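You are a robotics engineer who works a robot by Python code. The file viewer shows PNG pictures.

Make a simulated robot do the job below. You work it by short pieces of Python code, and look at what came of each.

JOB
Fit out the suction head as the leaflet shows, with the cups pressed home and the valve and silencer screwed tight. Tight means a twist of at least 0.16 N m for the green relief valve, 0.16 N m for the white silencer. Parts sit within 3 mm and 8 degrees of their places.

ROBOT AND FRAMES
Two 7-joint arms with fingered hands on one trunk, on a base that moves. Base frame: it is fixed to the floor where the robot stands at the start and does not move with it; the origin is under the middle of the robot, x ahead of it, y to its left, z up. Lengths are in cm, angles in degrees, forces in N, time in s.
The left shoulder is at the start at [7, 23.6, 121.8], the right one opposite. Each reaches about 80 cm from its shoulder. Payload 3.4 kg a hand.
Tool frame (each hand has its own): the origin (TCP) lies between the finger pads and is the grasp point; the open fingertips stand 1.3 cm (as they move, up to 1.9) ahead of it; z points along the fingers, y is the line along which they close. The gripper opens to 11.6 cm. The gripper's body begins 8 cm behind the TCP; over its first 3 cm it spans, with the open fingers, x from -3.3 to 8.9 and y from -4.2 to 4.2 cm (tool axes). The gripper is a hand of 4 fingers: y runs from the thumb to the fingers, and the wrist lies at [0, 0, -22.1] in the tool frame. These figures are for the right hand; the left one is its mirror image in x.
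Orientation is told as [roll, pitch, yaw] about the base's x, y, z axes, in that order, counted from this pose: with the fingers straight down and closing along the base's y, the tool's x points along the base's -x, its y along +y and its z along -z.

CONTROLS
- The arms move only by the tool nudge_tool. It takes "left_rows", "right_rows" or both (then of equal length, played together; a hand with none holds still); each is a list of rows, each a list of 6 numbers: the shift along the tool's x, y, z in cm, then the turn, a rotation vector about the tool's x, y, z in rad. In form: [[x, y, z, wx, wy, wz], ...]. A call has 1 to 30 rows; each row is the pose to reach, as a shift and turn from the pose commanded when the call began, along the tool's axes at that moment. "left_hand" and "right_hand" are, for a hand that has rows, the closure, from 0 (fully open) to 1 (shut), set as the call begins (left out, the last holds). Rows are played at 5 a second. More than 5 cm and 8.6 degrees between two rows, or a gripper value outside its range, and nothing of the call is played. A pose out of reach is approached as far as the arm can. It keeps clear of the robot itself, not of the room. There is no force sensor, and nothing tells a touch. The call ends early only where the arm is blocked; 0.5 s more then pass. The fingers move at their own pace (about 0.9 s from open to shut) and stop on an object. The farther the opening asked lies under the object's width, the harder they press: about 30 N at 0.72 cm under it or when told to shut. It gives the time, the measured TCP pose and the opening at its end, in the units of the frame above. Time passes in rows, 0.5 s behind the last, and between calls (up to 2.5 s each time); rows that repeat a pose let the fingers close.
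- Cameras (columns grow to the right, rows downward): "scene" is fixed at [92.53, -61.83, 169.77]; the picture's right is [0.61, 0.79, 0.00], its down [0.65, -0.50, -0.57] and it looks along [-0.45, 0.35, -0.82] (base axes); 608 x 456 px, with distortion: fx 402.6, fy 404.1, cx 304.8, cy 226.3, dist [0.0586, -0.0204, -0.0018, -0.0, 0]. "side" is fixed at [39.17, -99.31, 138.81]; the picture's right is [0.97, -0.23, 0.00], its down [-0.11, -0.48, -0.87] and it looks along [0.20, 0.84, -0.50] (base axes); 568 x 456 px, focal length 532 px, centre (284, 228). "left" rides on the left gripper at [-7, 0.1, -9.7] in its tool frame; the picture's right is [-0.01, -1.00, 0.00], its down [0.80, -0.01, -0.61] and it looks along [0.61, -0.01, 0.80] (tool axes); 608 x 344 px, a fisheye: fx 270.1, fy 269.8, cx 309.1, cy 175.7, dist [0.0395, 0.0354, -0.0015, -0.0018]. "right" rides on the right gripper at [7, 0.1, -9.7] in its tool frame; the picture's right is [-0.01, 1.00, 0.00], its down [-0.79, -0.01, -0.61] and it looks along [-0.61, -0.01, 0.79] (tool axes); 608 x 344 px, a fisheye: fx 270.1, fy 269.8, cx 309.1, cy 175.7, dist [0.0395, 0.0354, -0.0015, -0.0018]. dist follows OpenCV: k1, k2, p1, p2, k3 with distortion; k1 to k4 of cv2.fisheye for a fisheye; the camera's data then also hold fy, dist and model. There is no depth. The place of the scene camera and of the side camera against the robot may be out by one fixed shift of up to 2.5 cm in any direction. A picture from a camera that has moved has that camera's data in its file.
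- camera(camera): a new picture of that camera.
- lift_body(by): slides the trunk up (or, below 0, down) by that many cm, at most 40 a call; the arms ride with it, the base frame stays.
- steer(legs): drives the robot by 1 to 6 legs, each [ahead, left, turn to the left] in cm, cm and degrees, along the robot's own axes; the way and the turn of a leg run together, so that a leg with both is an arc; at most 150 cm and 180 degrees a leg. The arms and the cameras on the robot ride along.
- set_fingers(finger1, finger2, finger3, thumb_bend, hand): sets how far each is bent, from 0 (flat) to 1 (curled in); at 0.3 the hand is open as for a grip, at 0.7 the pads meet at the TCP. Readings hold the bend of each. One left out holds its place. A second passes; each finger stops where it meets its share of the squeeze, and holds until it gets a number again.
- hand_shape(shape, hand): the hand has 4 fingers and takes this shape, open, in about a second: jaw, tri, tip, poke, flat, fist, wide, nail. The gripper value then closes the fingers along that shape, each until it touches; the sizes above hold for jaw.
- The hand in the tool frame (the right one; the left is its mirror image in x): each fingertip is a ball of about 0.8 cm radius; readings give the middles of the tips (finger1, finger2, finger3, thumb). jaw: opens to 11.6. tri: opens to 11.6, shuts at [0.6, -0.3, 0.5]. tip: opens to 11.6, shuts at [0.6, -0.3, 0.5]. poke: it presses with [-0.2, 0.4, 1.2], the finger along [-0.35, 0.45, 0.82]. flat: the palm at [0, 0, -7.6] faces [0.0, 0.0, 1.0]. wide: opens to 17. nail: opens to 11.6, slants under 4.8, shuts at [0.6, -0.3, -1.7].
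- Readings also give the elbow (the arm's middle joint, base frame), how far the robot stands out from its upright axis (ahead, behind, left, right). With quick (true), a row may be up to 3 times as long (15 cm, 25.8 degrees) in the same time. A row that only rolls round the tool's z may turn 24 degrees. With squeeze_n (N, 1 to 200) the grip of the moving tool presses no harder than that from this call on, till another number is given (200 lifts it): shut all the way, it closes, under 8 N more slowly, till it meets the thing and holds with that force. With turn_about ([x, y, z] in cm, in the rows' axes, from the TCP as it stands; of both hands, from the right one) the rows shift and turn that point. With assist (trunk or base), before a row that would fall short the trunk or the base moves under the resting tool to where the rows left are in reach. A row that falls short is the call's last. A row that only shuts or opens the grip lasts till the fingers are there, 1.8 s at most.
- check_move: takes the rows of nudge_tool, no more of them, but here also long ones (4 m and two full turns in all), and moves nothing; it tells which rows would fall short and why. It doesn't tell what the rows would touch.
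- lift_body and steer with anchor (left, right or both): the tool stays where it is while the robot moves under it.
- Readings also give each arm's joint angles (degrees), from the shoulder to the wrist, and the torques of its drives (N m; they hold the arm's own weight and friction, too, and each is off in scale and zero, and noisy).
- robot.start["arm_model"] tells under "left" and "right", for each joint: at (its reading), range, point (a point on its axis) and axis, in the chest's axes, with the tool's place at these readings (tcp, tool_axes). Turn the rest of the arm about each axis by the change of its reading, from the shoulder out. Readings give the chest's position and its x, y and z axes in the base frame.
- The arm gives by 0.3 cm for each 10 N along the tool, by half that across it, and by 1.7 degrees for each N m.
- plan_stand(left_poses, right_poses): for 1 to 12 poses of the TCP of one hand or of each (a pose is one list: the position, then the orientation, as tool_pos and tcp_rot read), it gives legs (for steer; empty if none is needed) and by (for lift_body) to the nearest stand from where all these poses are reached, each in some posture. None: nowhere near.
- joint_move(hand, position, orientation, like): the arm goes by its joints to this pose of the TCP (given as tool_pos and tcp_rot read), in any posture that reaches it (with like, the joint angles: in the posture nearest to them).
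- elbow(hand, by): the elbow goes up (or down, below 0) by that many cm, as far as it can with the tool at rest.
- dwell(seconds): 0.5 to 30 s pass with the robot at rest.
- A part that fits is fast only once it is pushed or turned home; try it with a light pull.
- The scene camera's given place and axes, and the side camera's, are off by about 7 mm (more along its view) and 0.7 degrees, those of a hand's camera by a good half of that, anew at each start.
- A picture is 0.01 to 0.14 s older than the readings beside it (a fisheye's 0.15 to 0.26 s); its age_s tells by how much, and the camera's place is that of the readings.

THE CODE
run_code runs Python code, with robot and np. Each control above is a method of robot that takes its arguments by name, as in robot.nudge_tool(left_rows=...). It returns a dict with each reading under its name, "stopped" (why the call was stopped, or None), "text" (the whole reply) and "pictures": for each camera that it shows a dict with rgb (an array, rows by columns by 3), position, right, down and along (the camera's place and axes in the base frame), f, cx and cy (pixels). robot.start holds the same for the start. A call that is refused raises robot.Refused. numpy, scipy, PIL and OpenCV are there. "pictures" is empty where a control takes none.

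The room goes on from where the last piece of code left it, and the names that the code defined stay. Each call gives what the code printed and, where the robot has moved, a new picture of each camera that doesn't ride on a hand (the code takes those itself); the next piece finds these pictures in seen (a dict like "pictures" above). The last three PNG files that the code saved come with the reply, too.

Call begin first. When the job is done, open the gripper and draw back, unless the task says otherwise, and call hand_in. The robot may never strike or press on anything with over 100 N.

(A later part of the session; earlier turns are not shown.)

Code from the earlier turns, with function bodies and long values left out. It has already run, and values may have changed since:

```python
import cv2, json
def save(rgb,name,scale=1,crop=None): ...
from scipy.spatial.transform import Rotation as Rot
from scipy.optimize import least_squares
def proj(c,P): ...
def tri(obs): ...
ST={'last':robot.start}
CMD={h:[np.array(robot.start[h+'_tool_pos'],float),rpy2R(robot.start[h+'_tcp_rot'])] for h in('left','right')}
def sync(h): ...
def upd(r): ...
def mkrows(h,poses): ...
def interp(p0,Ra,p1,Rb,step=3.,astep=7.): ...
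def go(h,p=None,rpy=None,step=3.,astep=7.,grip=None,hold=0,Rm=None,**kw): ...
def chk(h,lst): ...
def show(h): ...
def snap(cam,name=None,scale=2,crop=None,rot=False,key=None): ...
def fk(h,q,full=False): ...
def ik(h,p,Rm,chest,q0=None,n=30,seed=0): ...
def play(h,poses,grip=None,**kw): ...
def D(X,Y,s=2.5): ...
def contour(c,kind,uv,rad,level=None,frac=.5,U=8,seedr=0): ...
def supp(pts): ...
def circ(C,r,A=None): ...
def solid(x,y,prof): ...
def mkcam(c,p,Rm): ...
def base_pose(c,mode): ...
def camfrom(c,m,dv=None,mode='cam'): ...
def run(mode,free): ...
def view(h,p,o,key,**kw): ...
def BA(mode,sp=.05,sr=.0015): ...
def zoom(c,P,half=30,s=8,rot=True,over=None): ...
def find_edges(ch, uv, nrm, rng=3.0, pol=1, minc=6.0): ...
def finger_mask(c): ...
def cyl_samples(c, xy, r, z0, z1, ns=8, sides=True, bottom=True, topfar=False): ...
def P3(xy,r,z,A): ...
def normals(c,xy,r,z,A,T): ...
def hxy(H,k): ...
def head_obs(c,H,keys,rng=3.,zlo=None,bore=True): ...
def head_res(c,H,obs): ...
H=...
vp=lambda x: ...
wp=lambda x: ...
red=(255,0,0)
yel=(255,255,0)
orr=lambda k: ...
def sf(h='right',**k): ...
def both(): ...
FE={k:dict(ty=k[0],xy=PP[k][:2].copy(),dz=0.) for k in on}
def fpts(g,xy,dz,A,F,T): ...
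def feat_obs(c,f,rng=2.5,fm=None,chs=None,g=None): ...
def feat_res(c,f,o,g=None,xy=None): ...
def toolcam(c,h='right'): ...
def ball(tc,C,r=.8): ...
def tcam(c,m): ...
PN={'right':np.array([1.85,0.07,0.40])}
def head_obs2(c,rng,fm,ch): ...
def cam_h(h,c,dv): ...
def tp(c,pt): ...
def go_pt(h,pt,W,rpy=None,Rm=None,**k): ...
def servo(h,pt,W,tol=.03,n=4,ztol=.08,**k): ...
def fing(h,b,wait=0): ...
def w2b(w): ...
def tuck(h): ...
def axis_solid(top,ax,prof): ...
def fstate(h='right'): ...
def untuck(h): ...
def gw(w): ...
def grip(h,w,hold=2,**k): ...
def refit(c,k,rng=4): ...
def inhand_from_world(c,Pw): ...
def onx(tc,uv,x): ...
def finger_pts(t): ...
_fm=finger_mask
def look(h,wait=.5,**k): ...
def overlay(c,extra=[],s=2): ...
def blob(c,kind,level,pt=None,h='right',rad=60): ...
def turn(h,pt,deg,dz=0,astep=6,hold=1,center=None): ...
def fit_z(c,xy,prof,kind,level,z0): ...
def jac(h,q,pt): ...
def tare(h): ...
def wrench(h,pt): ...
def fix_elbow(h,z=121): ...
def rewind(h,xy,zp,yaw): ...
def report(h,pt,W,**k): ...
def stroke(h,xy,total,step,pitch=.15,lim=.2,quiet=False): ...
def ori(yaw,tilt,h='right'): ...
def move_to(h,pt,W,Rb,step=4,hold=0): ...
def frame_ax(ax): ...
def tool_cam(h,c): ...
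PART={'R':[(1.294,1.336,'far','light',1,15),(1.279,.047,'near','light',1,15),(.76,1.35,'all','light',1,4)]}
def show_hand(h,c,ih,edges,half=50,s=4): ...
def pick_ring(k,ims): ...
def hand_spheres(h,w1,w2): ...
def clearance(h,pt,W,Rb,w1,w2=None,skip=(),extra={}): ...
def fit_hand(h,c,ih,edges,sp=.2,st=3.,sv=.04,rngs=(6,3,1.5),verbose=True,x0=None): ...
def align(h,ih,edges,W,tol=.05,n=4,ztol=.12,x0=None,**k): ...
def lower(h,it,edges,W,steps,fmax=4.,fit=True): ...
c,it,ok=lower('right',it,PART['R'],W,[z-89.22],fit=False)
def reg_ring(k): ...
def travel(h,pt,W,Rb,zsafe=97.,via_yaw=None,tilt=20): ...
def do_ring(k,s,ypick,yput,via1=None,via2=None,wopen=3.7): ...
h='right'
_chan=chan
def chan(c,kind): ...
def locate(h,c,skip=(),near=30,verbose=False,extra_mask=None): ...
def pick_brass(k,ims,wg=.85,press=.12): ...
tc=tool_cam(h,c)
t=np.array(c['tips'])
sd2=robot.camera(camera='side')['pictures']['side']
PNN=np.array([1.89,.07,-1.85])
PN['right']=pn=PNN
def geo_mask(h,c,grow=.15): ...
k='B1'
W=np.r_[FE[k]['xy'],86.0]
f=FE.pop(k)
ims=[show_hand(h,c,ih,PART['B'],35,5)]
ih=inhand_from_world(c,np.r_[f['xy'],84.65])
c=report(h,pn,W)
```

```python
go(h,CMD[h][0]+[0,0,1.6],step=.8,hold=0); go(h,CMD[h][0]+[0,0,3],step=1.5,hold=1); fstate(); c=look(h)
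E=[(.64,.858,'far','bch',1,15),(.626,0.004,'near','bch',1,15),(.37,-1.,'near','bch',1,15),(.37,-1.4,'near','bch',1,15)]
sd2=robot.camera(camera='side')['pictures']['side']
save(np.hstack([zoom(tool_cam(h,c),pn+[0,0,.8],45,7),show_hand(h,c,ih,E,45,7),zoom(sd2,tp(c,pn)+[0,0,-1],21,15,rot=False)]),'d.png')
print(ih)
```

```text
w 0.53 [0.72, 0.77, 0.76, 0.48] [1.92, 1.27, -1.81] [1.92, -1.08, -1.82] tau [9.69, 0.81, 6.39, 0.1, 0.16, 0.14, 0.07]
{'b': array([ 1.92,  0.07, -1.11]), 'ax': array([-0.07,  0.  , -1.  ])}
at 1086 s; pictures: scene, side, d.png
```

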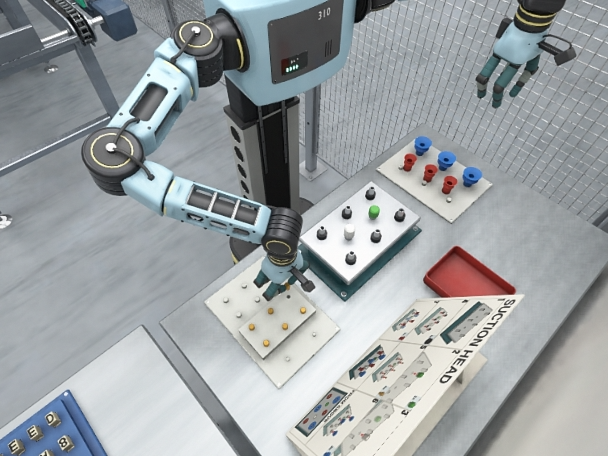

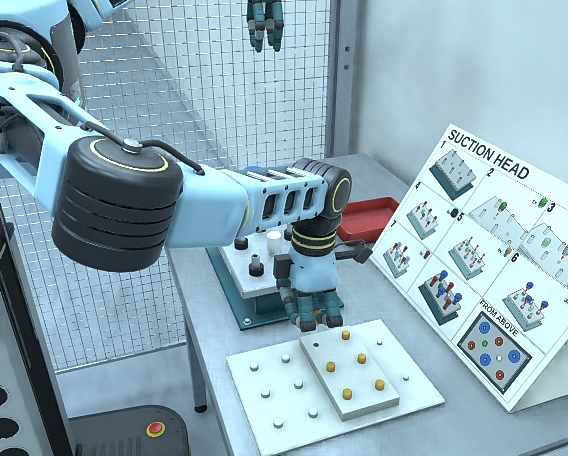

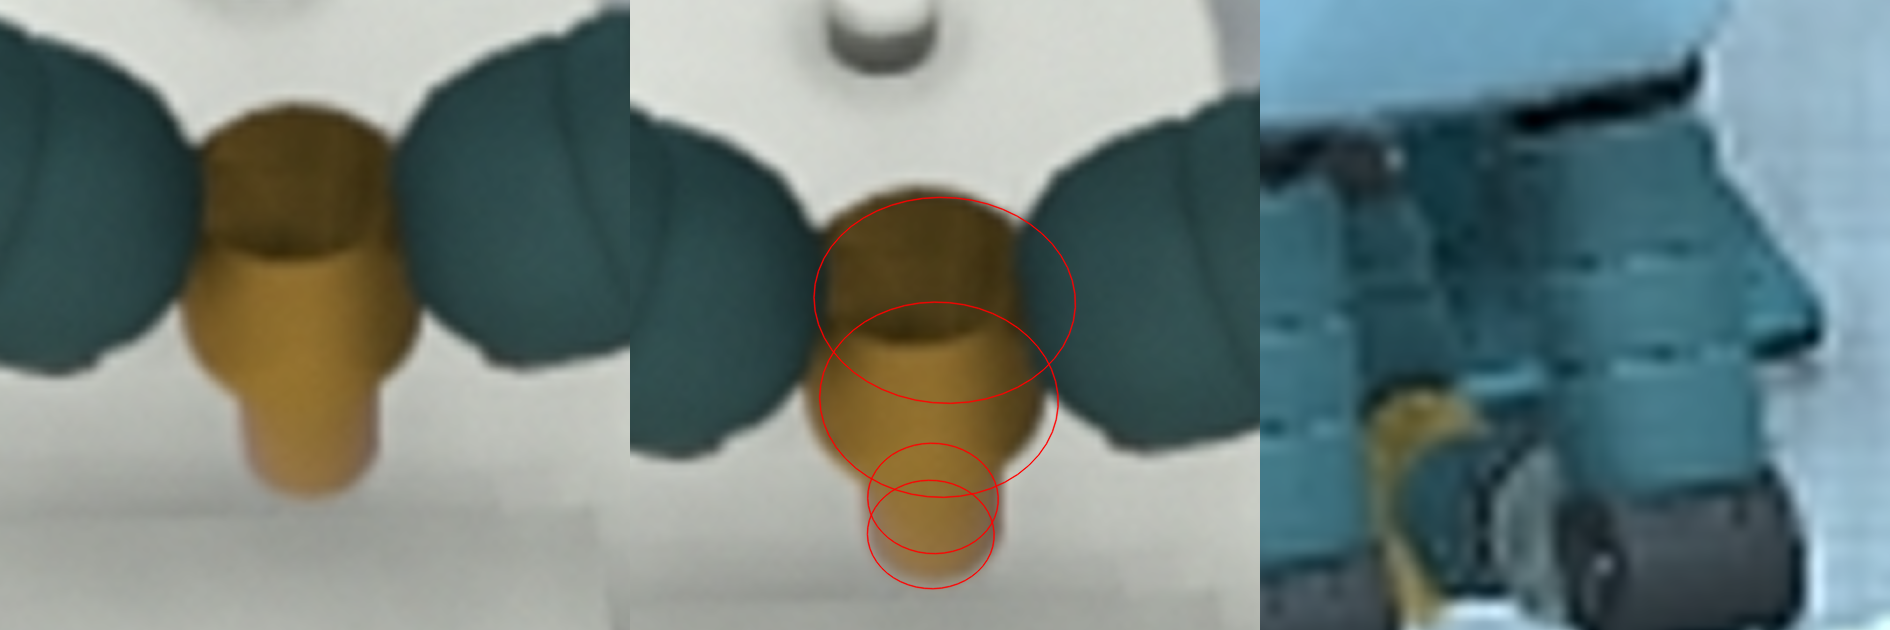

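```python
def EB(L=1.3,r=.395): return [(.64,.858,'far','bch',1,15),(.626,0.004,'nearside','bch',1,15),(r,(-L+.15,-.62),'side','bch',1,15),(r-.01,-L+.06,'near','bch',1,15)]
ARCS={'far':lambda:np.pi+np.linspace(-1.1,1.1,15),'farwide':lambda:np.pi+np.linspace(-1.9,1.9,17),'near':lambda:np.linspace(-1.15,1.15,15),'all':lambda:np.arange(24)*np.pi/12,'nearside':lambda:np.r_[np.linspace(-1.5,-.8,7),np.linspace(.8,1.5,7)]}
def fit_hand(h,c,ih,edges,sp=.2,st=3.,sv=.04,rngs=(6,3,1.5),verbose=True,x0=None,tc=None,piv=None):
    tc=tc or tool_cam(h,c); fm=_fm(c); A0=frame_ax(ih['ax']); x=np.zeros(5) if x0 is None else x0.copy(); chs={e[3]:chan(c,e[3]) for e in edges}
    hp=float((PN[h]-ih['b'])@ih['ax']) if piv is None else piv
    def pose(x):
        A=Rot.from_rotvec(A0@np.r_[x[3:],0]).as_matrix()@A0; return ih['b']+A0[:,2]*hp+A0@x[:3]-A[:,2]*hp,A
    for rg in rngs:
        bb,A=pose(x); ob=[]
        for e in edges:
            r,z,arc,ch,pol,mc=e; d=A.T@(tc['position']-bb); a0=np.arctan2(d[1],d[0])
            if arc=='side':
                ph=np.arccos(r/np.hypot(d[0],d[1])); zz=np.linspace(z[0],z[1],6); an=np.r_[[a0-ph]*6,[a0+ph]*6]; L=np.stack([r*np.cos(an),r*np.sin(an),np.r_[zz,zz]],1); tg=np.tile([0,0,1.],(12,1))
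            else:
                an=a0+ARCS[arc](); L=np.stack([r*np.cos(an),r*np.sin(an),z+0*an],1); tg=np.stack([-np.sin(an),np.cos(an),0*an],1)
            u=proj(tc,bb+L@A.T); t=proj(tc,bb+(L+.01*tg)@A.T)-u; t/=np.linalg.norm(t,axis=1)[:,None]; n=np.stack([-t[:,1],t[:,0]],1)
            o_=proj(tc,bb+(L*[1.01,1.01,1])@A.T)-u; n*=np.sign((n*o_).sum(1))[:,None]
            q,ok,m=find_edges(chs[ch],u,n,rg,pol,mc); ui=np.clip(np.int32(q),0,[607,343]); ok&=fm[ui[:,1],ui[:,0]]==0
            ob.append((L[ok],q[ok],n[ok]))
        L=np.concatenate([o[0] for o in ob]); Q=np.concatenate([o[1] for o in ob]); N=np.concatenate([o[2] for o in ob])
        def res(x):
            bb,A=pose(x); return np.r_[((proj(tc,bb+L@A.T)-Q)*N).sum(1)/.3,2*x[:2]/sp,2*x[2]/sv,2*x[3:]/np.radians(st)]
        o=least_squares(res,x,loss='soft_l1',x_scale=[.1]*3+[.05]*2); x=o.x
    bb,A=pose(x); out=dict(b=bb,ax=A[:,2],x=x,med=np.median(np.abs(o.fun[:-5]))*.3 if len(o.fun)>5 else 9,n=[len(o_[0]) for o_ in ob],ih=ih)
    if verbose: print('  inhand (fwd,y,up)',x[:3].round(2).tolist(),'tilt',np.degrees(x[3:]).round(1).tolist(),'med %.2f'%out['med'],out['n'])
    return out
for L_ in(1.2,1.3,1.4,1.5): it=fit_hand(h,c,ih,EB(L_),st=8)
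```

```text
inhand (fwd,y,up) [0.07, 0.12, 0.03] tilt [-4.0, 5.6] med 0.13 [11, 11, 12, 15]
  inhand (fwd,y,up) [0.04, 0.12, 0.03] tilt [-4.0, 2.7] med 0.12 [10, 11, 10, 15]
  inhand (fwd,y,up) [0.01, 0.12, 0.05] tilt [-3.9, 0.1] med 0.06 [10, 11, 10, 15]
  inhand (fwd,y,up) [-0.02, 0.12, 0.06] tilt [-3.9, -2.0] med 0.11 [10, 11, 10, 15]
at 1086 s; pictures: none, as the robot has not moved
```

```python
PART['B']=EB(1.4)
it=fit_hand(h,c,ih,PART['B'],st=8)
def upright(it,Rn):
    a=Rn@it['ax']; v=np.cross(a,[0,0,1.]); s=np.linalg.norm(v)
    return Rn if s<1e-6 else Rot.from_rotvec(v/s*np.arcsin(s)).as_matrix()@Rn
def tip(it,L=1.4): return it['b']-L*it['ax']
def align_tip(h,it,edges,W,L,tol=.05,n=4,ztol=.12,**k):
    for i in range(n+1):
        c=look(h); it=fit_hand(h,c,it['ih'],edges,x0=it['x'],**k); e=np.array(W)-tp(c,tip(it,L))
        print('  align err',e.round(3).tolist(),'axis',(c['tool'][1]@it['ax'])[:2].round(3).tolist(),'med %.2f'%c['med'],len(c['used']))
        if (np.linalg.norm(e[:2])<tol and abs(e[2])<ztol) or i==n: return c,it
        if np.linalg.norm(e[:2])>.7: raise RuntimeError('align error too large')
        go(h,CMD[h][0]+e*(1 if i<2 else .7),hold=0,step=.6)
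s='S1'; S=hxy(H,s); Rb=upright(it,ori(186,4))
travel(h,tip(it),np.r_[S,94],Rb,zsafe=96)
c=look(h,verbose=True); it=fit_hand(h,c,ih,PART['B'],st=8,x0=it['x']); W=np.r_[S,92.9]; C1=c
go(h,CMD[h][0]+W-tp(c,tip(it)),step=.6)
c,it=align_tip(h,it,PART['B'],W,1.4,st=8); tare(h); fstate()
def show_ins(h,c,it,edges,S,half=45,s=6):
    A=frame_ax(it['ax']); p,Rt=c['tool']
    ov=[(p+circ(it['b']+it['ax']*z,e[0],A)@Rt.T,red) for e in edges for z in np.atleast_1d(e[1])[:1]]+[(circ(np.r_[S,H[5]],r),yel) for r in(.47,.7)]
    return zoom(c,tp(c,PN[h]+[0,0,1.2]),half,s,over=ov)
save(np.hstack([zoom(C1,tp(C1,pn+[0,0,1.2]),45,6),zoom(c,tp(c,pn+[0,0,1.2]),45,6),show_ins(h,c,it,PART['B'],S)]),'d.png')
```

```text
inhand (fwd,y,up) [0.01, 0.12, 0.05] tilt [-3.9, 0.1] med 0.06 [10, 11, 10, 15]
  loc dv [-0.13  0.08 -0.  ] [-0.02 -0.01 -0.02] med 0.14 ['rS3', 'rS2', 'rS1', 'S2', 'S3']
  inhand (fwd,y,up) [-0.02, 0.12, -0.0] tilt [-4.3, -1.1] med 0.13 [0, 11, 10, 4]
  inhand (fwd,y,up) [0.11, 0.11, 0.01] tilt [-4.1, 17.1] med 0.20 [6, 12, 2, 15]
  align err [-0.542, -0.044, -0.046] axis [-0.292, -0.034] med 0.16 5
  inhand (fwd,y,up) [-0.03, 0.14, -0.0] tilt [-11.1, -0.7] med 0.15 [1, 9, 4, 0]
  align err [0.553, -0.159, 0.074] axis [0.026, -0.123] med 0.22 5
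  inhand (fwd,y,up) [0.06, 0.18, 0.01] tilt [-13.6, 16.2] med 0.23 [7, 9, 2, 15]
  align err [-0.561, -0.133, -0.135] axis [-0.256, -0.196] med 0.15 5
  inhand (fwd,y,up) [-0.07, 0.14, -0.01] tilt [-10.0, -1.6] med 0.09 [1, 9, 4, 0]
  align err [0.383, 0.149, 0.059] axis [0.038, -0.103] med 0.14 5
  inhand (fwd,y,up) [0.09, 0.13, 0.02] tilt [-11.2, 23.2] med 0.20 [5, 9, 1, 15]
  align err [-0.608, -0.107, -0.147] axis [-0.377, -0.166] med 0.15 5
   w 0.44 [0.72, 0.77, 0.76, 0.48] [1.87, 1.3, -1.75] [1.91, -1.06, -1.76] tau [10.83, -1.46, 6.45, 0.81, 0.09, 0.09, 0.1]
at 1098 s; pictures: scene, side, d.png
```

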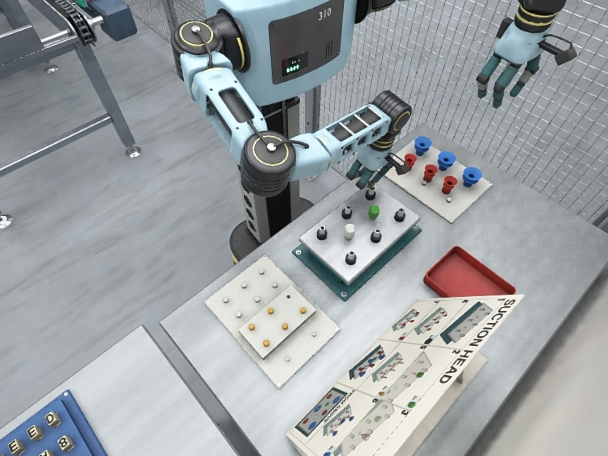

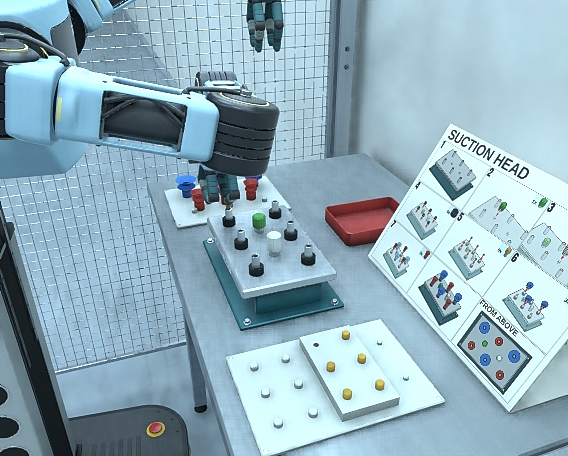

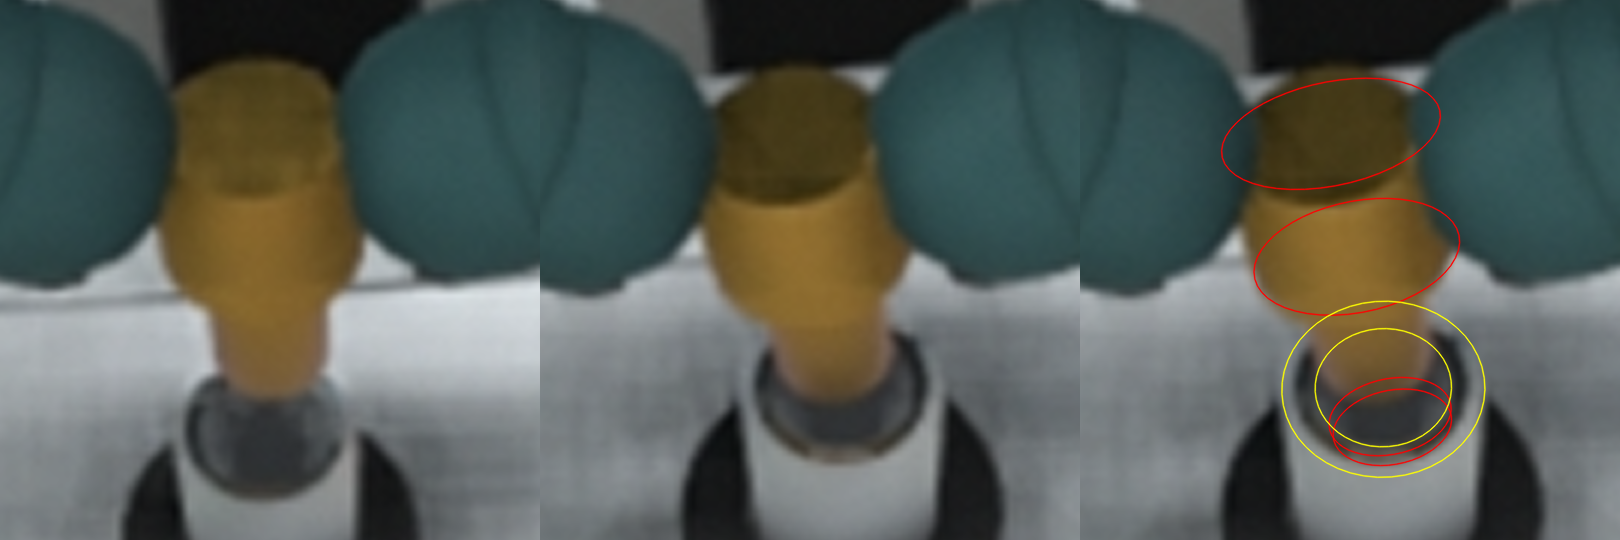

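```python
def chan(c,kind):
    if kind=='bch': return c['rgb'][...,2].astype(np.float32)
    if kind=='yclip':
        im=c['rgb'].astype(np.float32); return np.clip(im[...,0]-im[...,2],6,34)*3
    return _chan(c,kind)
go(h,CMD[h][0]+[0,0,1.5],step=.5); go(h,CMD[h][0]+[3.2,-1.5,1.],step=1.5,hold=1); c=look(h); Cw=c
it=fit_hand(h,c,ih,PART['B'],st=8); it=fit_hand(h,c,ih,PART['B'],st=8,x0=it['x'])
def EY(d=0.,L=1.4): return [(.64+d,.858,'far','yclip',-1,12),(.626+d,0.004,'nearside','yclip',-1,12),(.395+d,(-L+.15,-.62),'side','yclip',-1,12),(.385+d,-L+.06,'near','yclip',-1,12)]
for d in(-.02,0,.02,.04): i3=fit_hand(h,c,ih,EY(d),st=8,x0=it['x'])
for d in(0,.02): i3=fit_hand(h,C1,ih,EY(d),st=8)
save(np.hstack([zoom(tool_cam(h,c),pn,45,6),show_hand(h,c,it,PART['B'],45,6),show_hand(h,C1,i3,EY(.02),45,6)]),'d.png')
```

```text
inhand (fwd,y,up) [-0.03, 0.14, -0.01] tilt [-9.1, 0.1] med 0.10 [10, 10, 7, 12]
  inhand (fwd,y,up) [-0.03, 0.14, -0.01] tilt [-9.1, 0.1] med 0.11 [10, 10, 7, 12]
  inhand (fwd,y,up) [-0.12, 0.14, 0.06] tilt [-9.6, -0.9] med 0.07 [9, 10, 10, 15]
  inhand (fwd,y,up) [-0.04, 0.13, -0.05] tilt [-9.4, -1.1] med 0.12 [9, 10, 10, 15]
  inhand (fwd,y,up) [0.1, 0.12, -0.24] tilt [-9.4, -0.6] med 0.13 [9, 10, 10, 15]
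  inhand (fwd,y,up) [0.25, 0.11, -0.44] tilt [-9.5, -0.0] med 0.26 [9, 10, 10, 15]
  inhand (fwd,y,up) [-0.06, 0.12, 0.13] tilt [-4.2, 0.6] med 0.25 [10, 11, 10, 15]
  inhand (fwd,y,up) [0.03, 0.11, 0.0] tilt [-4.0, 0.6] med 0.27 [10, 11, 10, 15]
at 1101 s; pictures: scene, side, d.png
```

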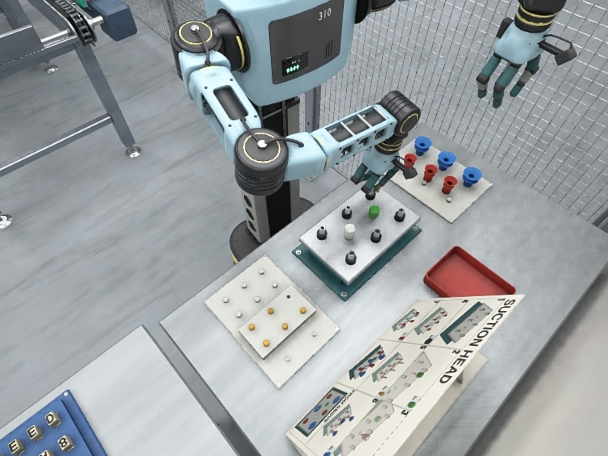

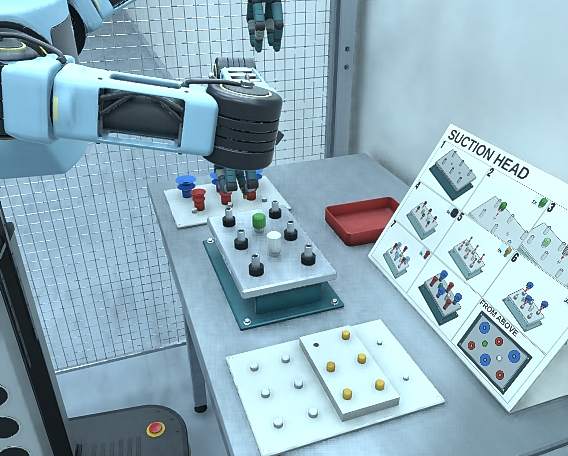

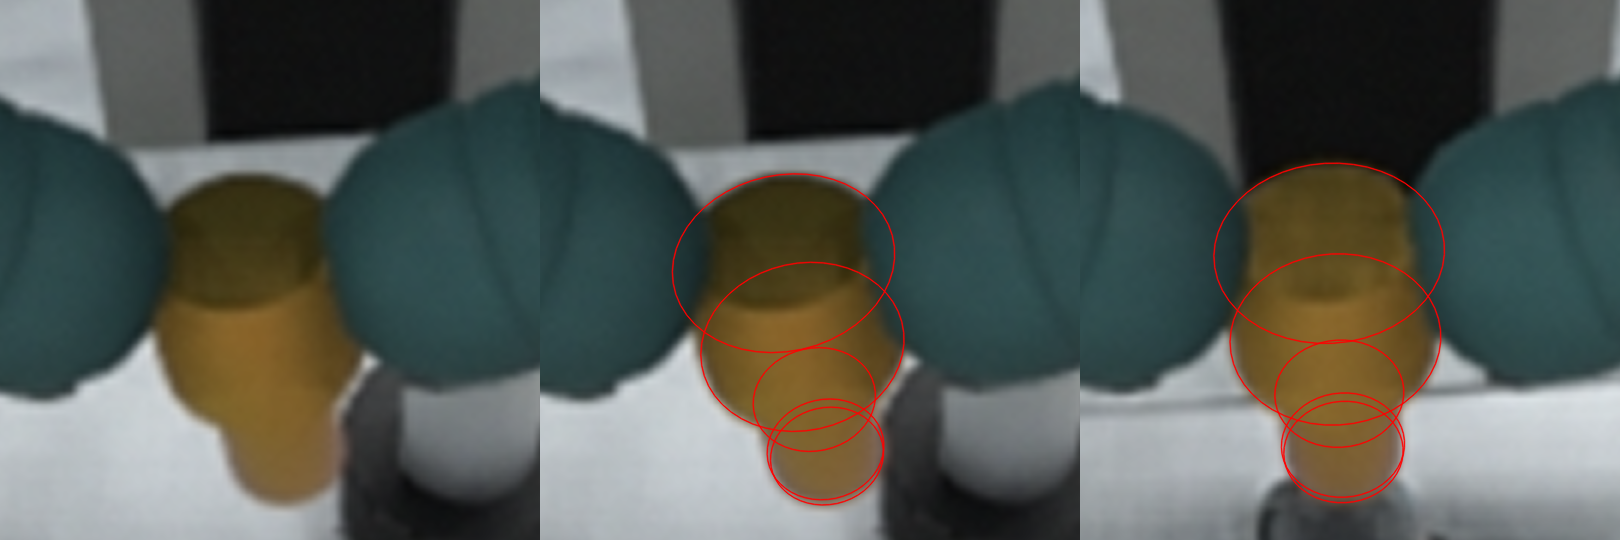

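```python
PART['B']=EY(0.); KB=dict(st=8,sv=.01)
it=fit_hand(h,c,ih,PART['B'],x0=it['x'],**KB)
Rb=upright(it,ori(186,4)); move_to(h,tip(it),np.r_[S,94.2],Rb,step=1.5,hold=1)
def align_tip(h,it,edges,W,L,tol=.05,n=4,ztol=.12,**k):
    for i in range(n+1):
        c=look(h); old=tip(it,L); it=fit_hand(h,c,it['ih'],edges,x0=it['x'],**k); e=np.array(W)-tp(c,tip(it,L))
        print('  align err',e.round(3).tolist(),'axis',(c['tool'][1]@it['ax'])[:2].round(3).tolist(),'med %.2f'%c['med'],len(c['used']))
        if np.linalg.norm(old-tip(it,L))>.25: ST['it']=it; raise RuntimeError('part moved in the hand or fit jumped')
        if (np.linalg.norm(e[:2])<tol and abs(e[2])<ztol) or i==n: return c,it
        if np.linalg.norm(e[:2])>.7: raise RuntimeError('align error too large')
        go(h,CMD[h][0]+e*(1 if i<2 else .7),hold=0,step=.6)
c=look(h); it=fit_hand(h,c,ih,PART['B'],x0=it['x'],**KB); W=np.r_[S,92.9]
go(h,CMD[h][0]+W-tp(c,tip(it)),step=.6)
c,it=align_tip(h,it,PART['B'],W,1.4,**KB); tare(h); fstate()
save(np.hstack([zoom(c,tp(c,pn+[0,0,1.2]),45,6),show_ins(h,c,it,PART['B'],S)]),'d.png')
```

```text
inhand (fwd,y,up) [-0.09, 0.12, -0.0] tilt [-9.1, -1.6] med 0.13 [10, 10, 10, 15]
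  inhand (fwd,y,up) [-0.01, 0.07, 0.0] tilt [3.4, 0.7] med 0.15 [9, 11, 6, 13]
  inhand (fwd,y,up) [-0.06, 0.09, 0.0] tilt [-0.8, -0.5] med 0.15 [8, 13, 10, 15]
  align err [0.042, -0.115, 0.066] axis [-0.034, 0.147] med 0.15 5
  inhand (fwd,y,up) [-0.06, 0.09, -0.0] tilt [-0.8, -0.6] med 0.14 [9, 13, 9, 15]
  align err [-0.006, 0.011, 0.001] axis [-0.033, 0.146] med 0.14 5
   w 0.44 [0.72, 0.77, 0.76, 0.48] [1.85, 1.29, -1.81] [1.95, -1.12, -1.72] tau [10.74, -1.62, 6.44, 0.58, 0.08, 0.18, 0.1]
at 1105 s; pictures: scene, side, d.png
```

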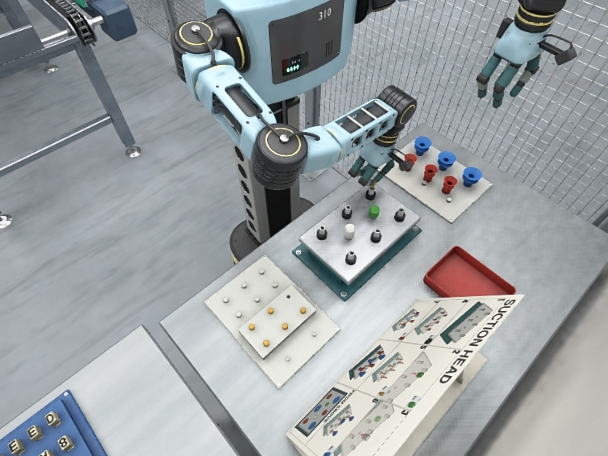

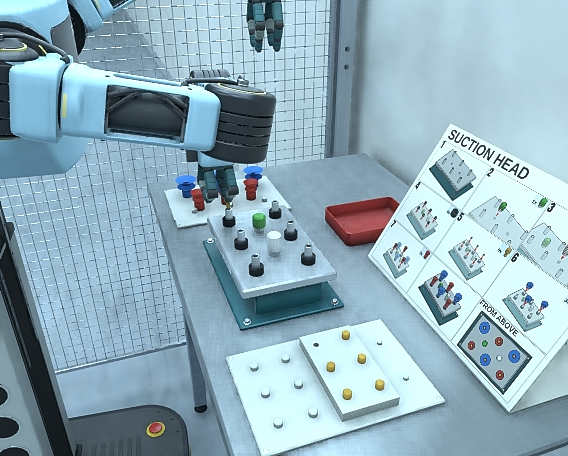

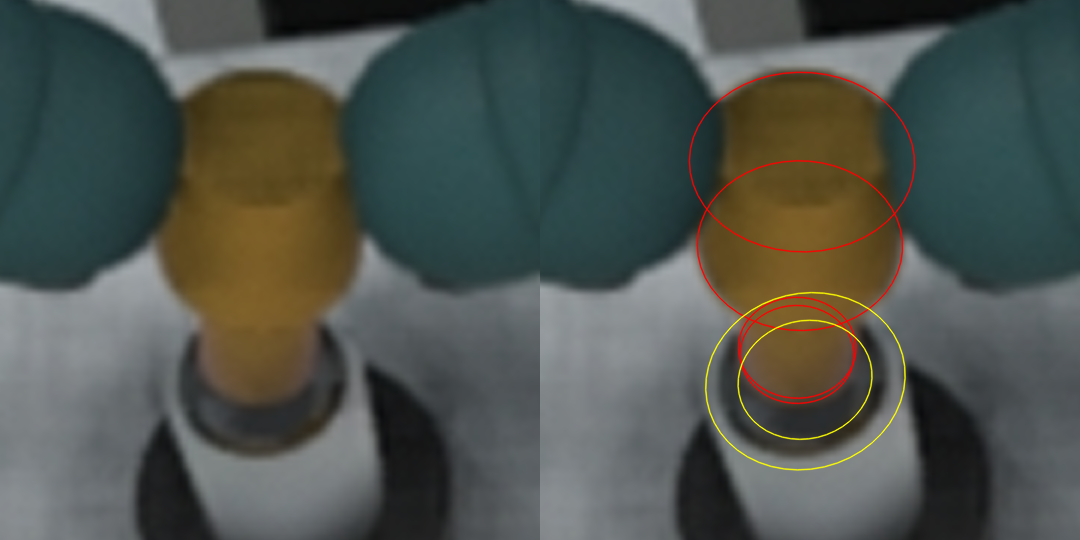

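```python
def slow_to(h,pt,W,Rb,step=.5,astep=2.,hold=1):
    p0,Ra=CMD[h]; ps=interp(p0+Ra@pt,Ra,np.array(W,float),Rb,step,astep); poses=[(p-Rr@pt,Rr) for p,Rr in ps]; return play(h,poses+[poses[-1]]*hold)
go(h,CMD[h][0]+[0,0,.3])
slow_to(h,tip(it),CMD[h][0]+CMD[h][1]@tip(it),upright(it,ori(186,4)))
c=look(h); it=fit_hand(h,c,ih,PART['B'],x0=it['x'],**KB)
go(h,CMD[h][0]+W-tp(c,tip(it)),step=.3)
c,it=align_tip(h,it,PART['B'],W,1.4,**KB); tare(h)
def lower_tip(h,it,edges,W,L,steps,ims=None,fmax=3.,jump=.2,**k):
    for dz in steps:
        go(h,CMD[h][0]-[0,0,dz],hold=0,step=.2); c=look(h); old=it; 
        it=fit_hand(h,c,it['ih'],edges,x0=it['x'],verbose=False,**k)
        P=tp(c,tip(it,L)); F,Mz,Ft=wrench(h,tip(it,L))
        print('  tip z %.2f dxy %s F %s x %s tilt %s'%(P[2],(P[:2]-W[:2]).round(2).tolist(),F.round(1).tolist(),it['x'][:3].round(2).tolist(),np.degrees(it['x'][3:]).round(1).tolist()),it['n'])
        if ims is not None: ims.append(zoom(c,tp(c,PN[h]+[0,0,1.2]),40,5))
        if F[2]<-fmax or np.linalg.norm(F[:2])>fmax or np.linalg.norm(tip(it,L)-tip(old,L))>jump: return c,it,False
    return c,it,True
ims=[zoom(c,tp(c,pn+[0,0,1.2]),40,5)]
c,it,ok=lower_tip(h,it,PART['B'],W,1.4,[.2,.2,.2],ims,**KB); print(ok); save(np.hstack(ims),'d.png')
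```

```text
inhand (fwd,y,up) [-0.7, -0.03, -0.0] tilt [3.5, -21.2] med 0.27 [1, 5, 0, 12]
  inhand (fwd,y,up) [-1.03, 0.03, -0.0] tilt [6.4, -33.0] med 0.18 [6, 0, 10, 5]
  align err [0.043, 0.142, -0.519] axis [0.516, 0.176] med 0.19 5
Traceback (most recent call last):
  File "code74", line 8, in <module>
    c,it=align_tip(h,it,PART['B'],W,1.4,**KB); tare(h)
         ~~~~~~~~~^^^^^^^^^^^^^^^^^^^^^^^^^^^
  File "code73", line 9, in align_tip
    if np.linalg.norm(old-tip(it,L))>.25: ST['it']=it; raise RuntimeError('part moved in the hand or fit jumped')
                                                       ^^^^^^^^^^^^^^^^^^^^^^^^^^^^^^^^^^^^^^^^^^^^^^^^^^^^^^^^^^
RuntimeError: part moved in the hand or fit jumped
at 1109 s; pictures: scene, side
```

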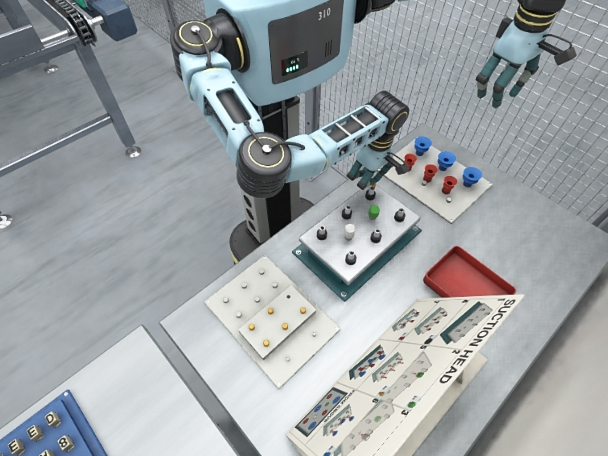

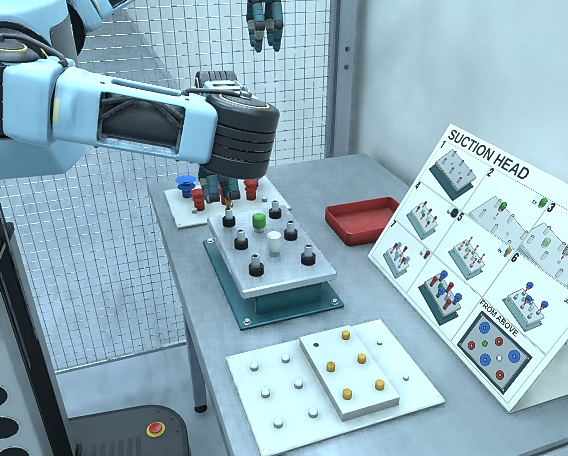

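```python
c=ST['cam']; fstate(); show(h)
sd2=robot.camera(camera='side')['pictures']['side']
save(np.hstack([zoom(c,np.r_[S,93],60,6,over=[(circ(np.r_[S,H[5]],r),yel) for r in(.7,)]),zoom(sd2,np.r_[S,93],30,12,rot=False)]),'d.png')
save(c['rgb'][::-1,::-1],'r.png',2)
```

```text
w 0.13 [0.76, 0.77, 0.76, 0.52] [1.9, 0.74, -2.24] [1.84, -0.74, -1.91] tau [8.12, -2.01, 4.2, -0.03, 0.09, -0.42, 0.03]
t 1108.7 right pos [49.58, -6.96, 93.43] rot [1.3, -3.0, -174.1] w 0.13 err [ 0.24 -0.08  0.27] 
   q [76.4, 12.4, -94.1, 104.9, -101.8, 88.1, -2.8] tau [8.12, -2.01, 4.2, -0.03, 0.09, -0.42, 0.03] elb [49.47, -36.55, 118.0]
at 1109 s; pictures: d.png, r.png
```

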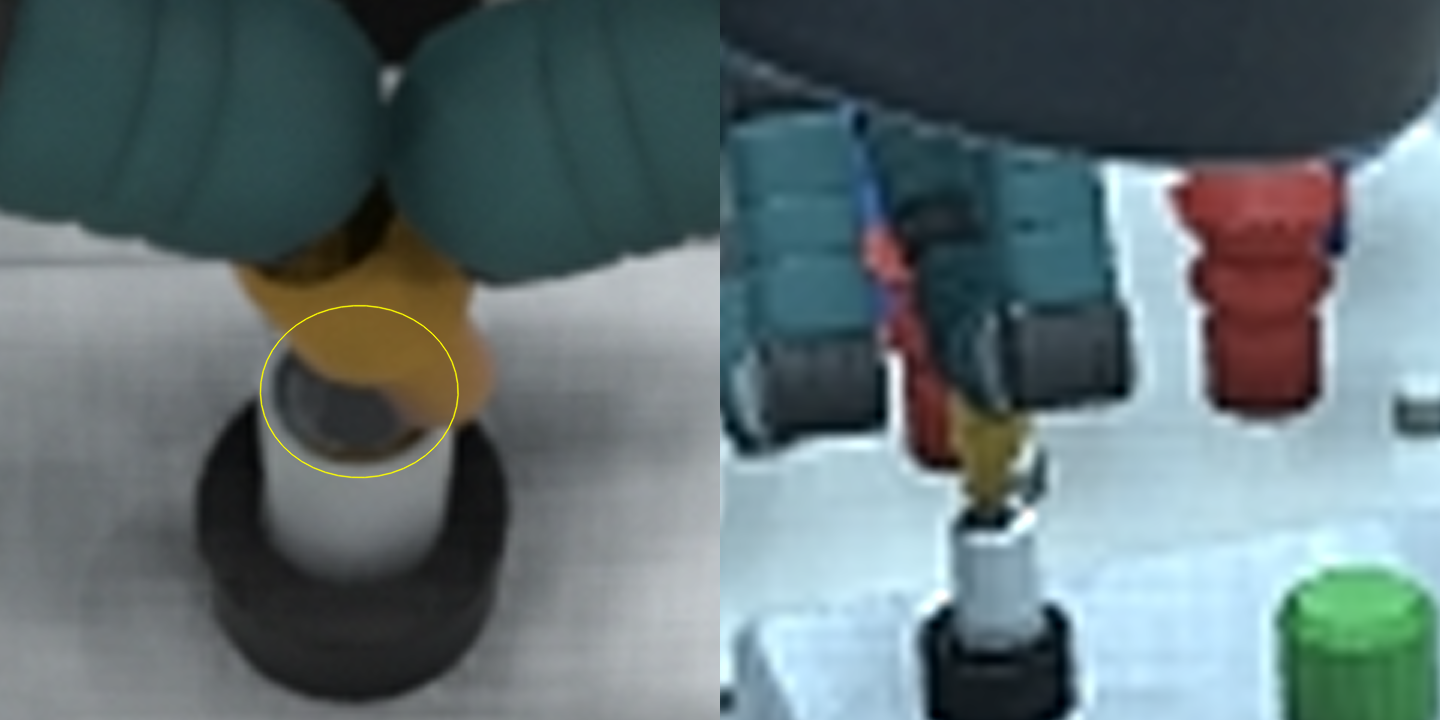

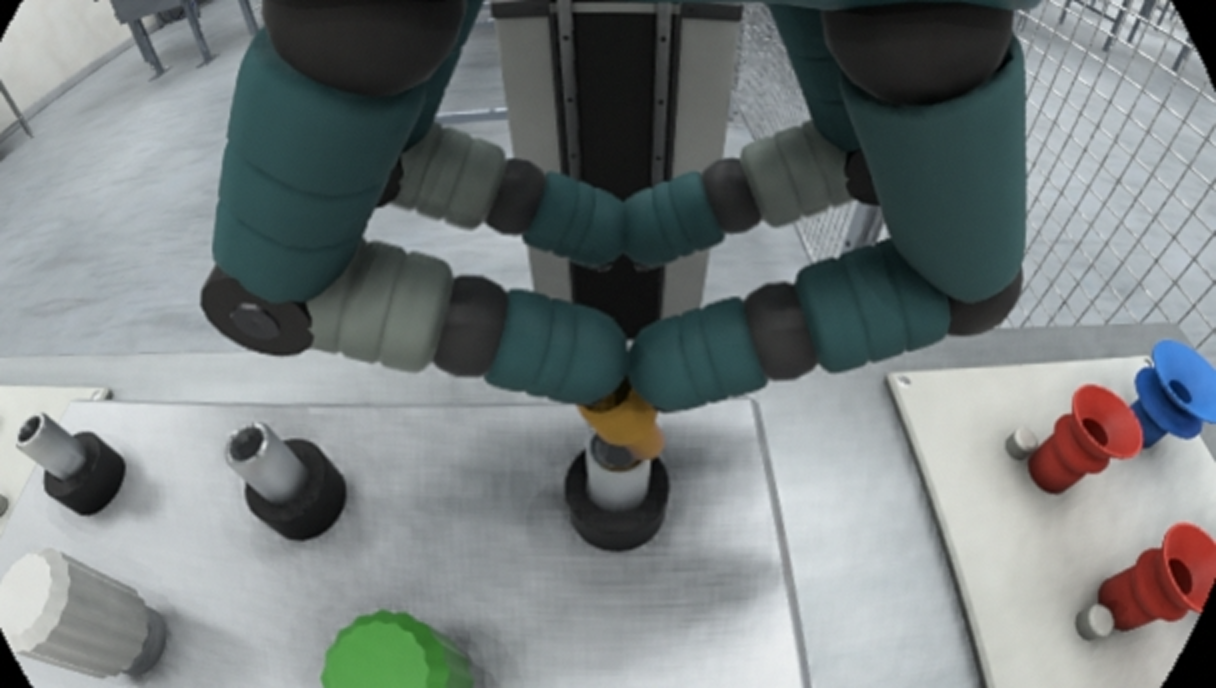

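```python
print(ST['last']['right_fingertips'], wrench(h,pn))
c=ST['cam']; Cst=c
def solid_pts(b,ax,prof):
    A=frame_ax(ax); return [circ(np.array(b)+A[:,2]*z,r,A) for r,z in prof]
BP=[(.54,1.0),(.63,.88),(.63,0),(.39,0),(.39,-1.33),(.33,-1.4)]
# world-frame fit of the visible edges
ihw=dict(b=np.r_[S+[0,0.0],94.0],ax=np.array([0,-.39,.92]))
Ew=[(.626,0.004,'nearside','yclip',-1,12),(.395,(-1.25,-.62),'side','yclip',-1,12),(.385,-1.34,'near','yclip',-1,12),(.63,(.1,.6),'side','yclip',-1,12)]
f_=fit_hand(h,c,ihw,Ew,sp=.4,st=15,sv=.05,tc=c,piv=-1.4,rngs=(8,5,3,1.5))
print('tip',tip(f_)-np.r_[S,H[5]],'top',f_['b']+f_['ax']-np.r_[S,H[5]],'ax',f_['ax'])
T=[tp(c,np.array(t)+[-.02,.07,-.1])-np.r_[S,H[5]] for t in ST['last']['right_fingertips']]; print(T)
sd2=robot.camera(camera='side')['pictures']['side']
save(np.hstack([zoom(c,np.r_[S,93.8],45,8),zoom(c,np.r_[S,93.8],45,8,over=[(x,red) for x in solid_pts(f_['b'],f_['ax'],BP)]+[(circ(np.r_[S,H[5]],r),yel) for r in(.47,.7)])]),'d.png')
```

```text
[[1.9, 0.74, -2.24], [-1.87, 0.54, -1.82], [-1.89, -0.57, -1.77], [1.84, -0.74, -1.91]] (array([ 0.19,  2.76, -9.22]), np.float64(-0.013980331827911599), array([ 0.93, -2.93,  9.12]))
  inhand (fwd,y,up) [-0.02, 0.06, -0.01] tilt [-3.0, 6.6] med 0.19 [8, 9, 15, 6]
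tip [-0.02  0.6   0.14] top [ 0.25 -0.21  2.39] ax [ 0.12 -0.34  0.93]
[array([ 0.15, -0.56,  3.12]), array([-3.64, -0.76,  2.9 ]), array([-3.78,  0.34,  2.83]), array([-0.08,  0.89,  2.76])]
at 1109 s; pictures: d.png
```

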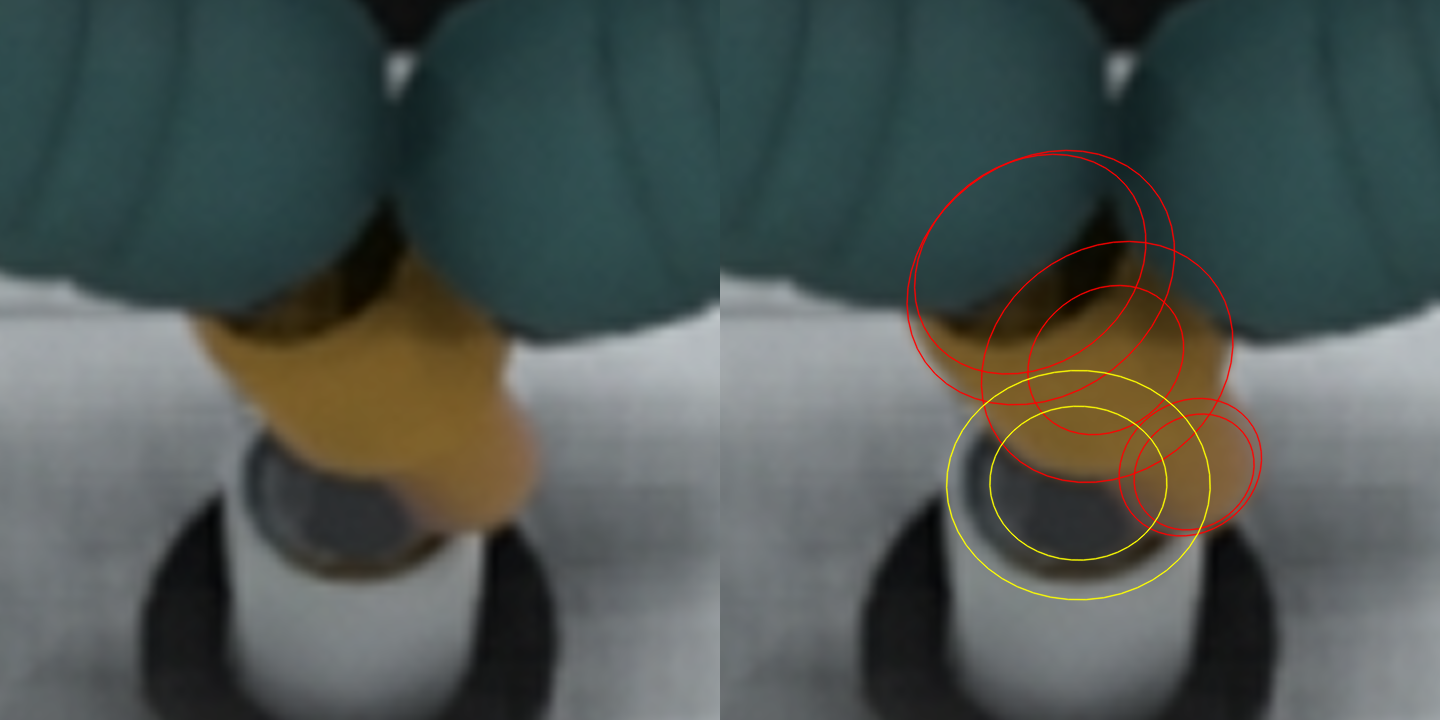

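```python
S0=np.r_[S,H[5]]
def swing(h,C,axis,deg,astep=2.5,dz=0):
    p0,Ra=CMD[h]; n=int(np.ceil(abs(deg)/astep)); poses=[]; axis=np.array(axis,float)/np.linalg.norm(axis)
    for i in range(1,n+1):
        Q=Rot.from_rotvec(axis*np.radians(deg*i/n)).as_matrix(); poses.append((C+Q@(p0-C)+[0,0,dz*i/n],Q@Ra))
    return play(h,poses+[poses[-1]])
def insp(ims):
    c=look(h,wait=0); r=ST['last']; print('F',wrench(h,pn)[0].round(1),'tips',r['right_fingertips'][0],r['right_fingertips'][3],'rot',r['right_tcp_rot'],'pinch',(tp(c,pn)-S0).round(2))
    ims.append(zoom(c,np.r_[S,93.6],42,5,over=[(circ(S0,.7),yel)])); return c
ims=[]
swing(h,S0+[0,.5,0],[1,0,0],-7.5); c=insp(ims)
swing(h,S0+[0,.5,0],[1,0,0],-7.5); c=insp(ims)
swing(h,S0+[.28,.5,0],[0,1,0],5); c=insp(ims)
save(np.hstack(ims),'d.png')
```

```text
F [-0.6  0.7 -6.9] tips [1.9, 0.74, -2.24] [1.84, -0.74, -1.91] rot [8.5, -3.7, -174.7] pinch [0.06 0.43 2.56]
F [-1.1 -1.1 -6.7] tips [1.9, 0.74, -2.24] [1.84, -0.74, -1.91] rot [15.9, -4.4, -175.2] pinch [0.03 0.81 2.55]
F [-1.6 -0.2 -5.7] tips [1.9, 0.74, -2.24] [1.84, -0.74, -1.91] rot [15.6, -9.3, -175.3] pinch [0.23 0.82 2.53]
at 1112 s; pictures: scene, side, d.png
```

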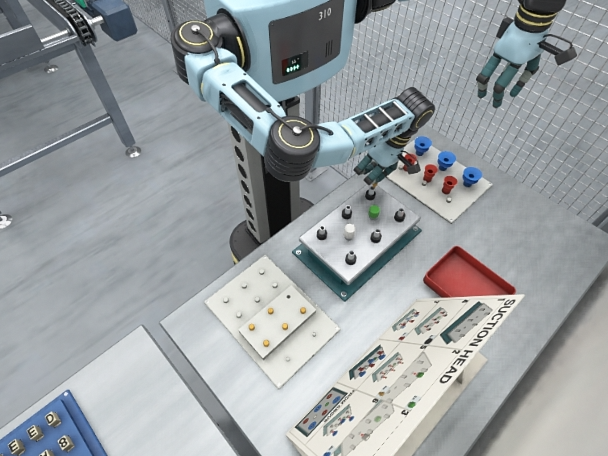

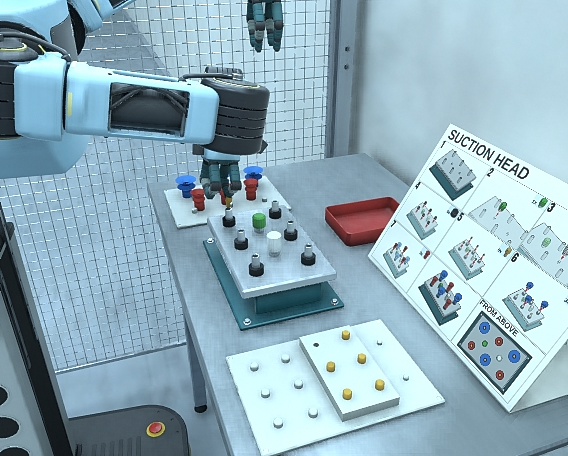

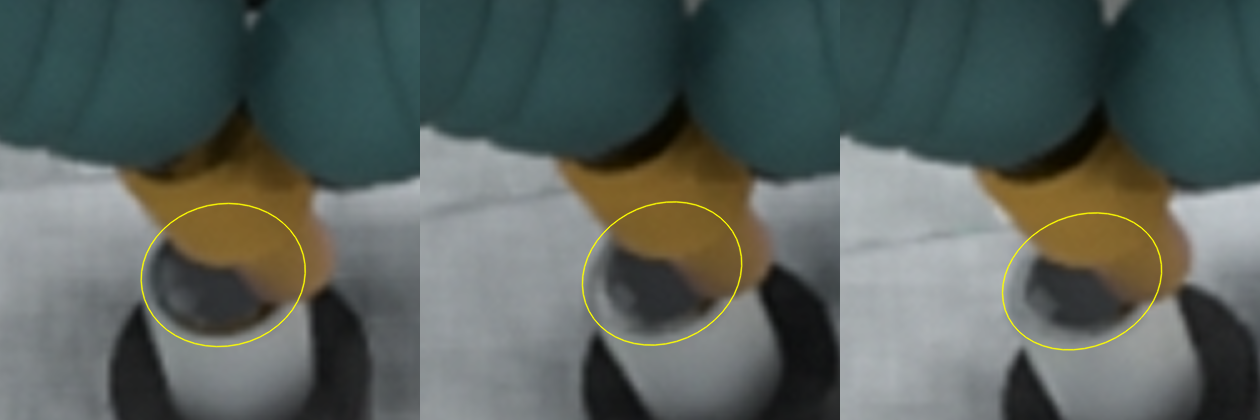

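```python
def wfit(c,prev):
    f=fit_hand(h,c,dict(b=prev['b'],ax=prev['ax']),Ew,sp=.25,st=6,sv=.03,tc=c,piv=-1.4,rngs=(5,3,1.5),verbose=False)
    print('   tip',(tip(f)-S0).round(2),'ax',f['ax'].round(2),'med %.2f'%f['med'],f['n']); return f
p0,Rt0=Cst['tool']; axh=Rt0.T@np.array([0.03,-.34,.94]); tiph=Rt0.T@(S0+[-.03,.6,.12]-p0)
def pred(c):
    ax=c['tool'][1]@axh; ax/=np.linalg.norm(ax); return dict(b=tp(c,tiph)+1.4*ax,ax=ax)
print('pred',tip(pred(c))-S0,pred(c)['ax']); f_=wfit(c,pred(c))
ims=[]
swing(h,S0+[.28,.5,0],[0,1,0],4); c=insp(ims); f_=wfit(c,pred(c))
for i in range(3):
    swing(h,S0+[.28,.5,0],pred(c)['ax'],10); c=insp(ims); print('   pred',(tip(pred(c))-S0).round(2)); f_=wfit(c,pred(c))
save(np.hstack(ims),'d.png')
```

```text
pred [-0.03  0.6   0.02] [ 0.1  -0.08  0.99]
   tip [-0.08  0.6   0.02] ax [ 0.19 -0.08  0.98] med 0.14 [8, 9, 15, 6]
F [-2.8 -0.9 -6.5] tips [1.91, 0.66, -2.21] [1.84, -0.74, -1.91] rot [15.3, -13.2, -175.4] pinch [0.38 0.85 2.55]
   tip [-0.09  0.59  0.06] ax [ 0.25 -0.06  0.97] med 0.21 [9, 9, 15, 6]
F [-2.  -0.2 -6.5] tips [1.88, 0.77, -2.07] [1.84, -0.74, -1.91] rot [13.9, -12.2, -165.3] pinch [0.36 0.79 2.55]
   pred [-0.06  0.56  0.06]
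   tip [-0.08  0.58  0.06] ax [ 0.26 -0.08  0.96] med 0.24 [9, 10, 15, 6]
F [-0.7 -0.1 -6. ] tips [1.88, 0.77, -2.07] [1.84, -0.74, -1.91] rot [12.3, -11.0, -154.8] pinch [0.28 0.69 2.55]
   pred [-0.05  0.49  0.05]
   tip [-0.07  0.57  0.06] ax [ 0.26 -0.09  0.96] med 0.24 [8, 10, 15, 6]
F [-1.5 -0.3 -7. ] tips [1.92, 0.75, -2.11] [1.84, -0.74, -1.91] rot [11.4, -9.2, -145.0] pinch [0.31 0.59 2.6 ]
   pred [0.03 0.4  0.09]
   tip [-0.04  0.57  0.11] ax [ 0.28 -0.12  0.95] med 0.17 [8, 11, 15, 6]
at 1116 s; pictures: scene, side, d.png
```

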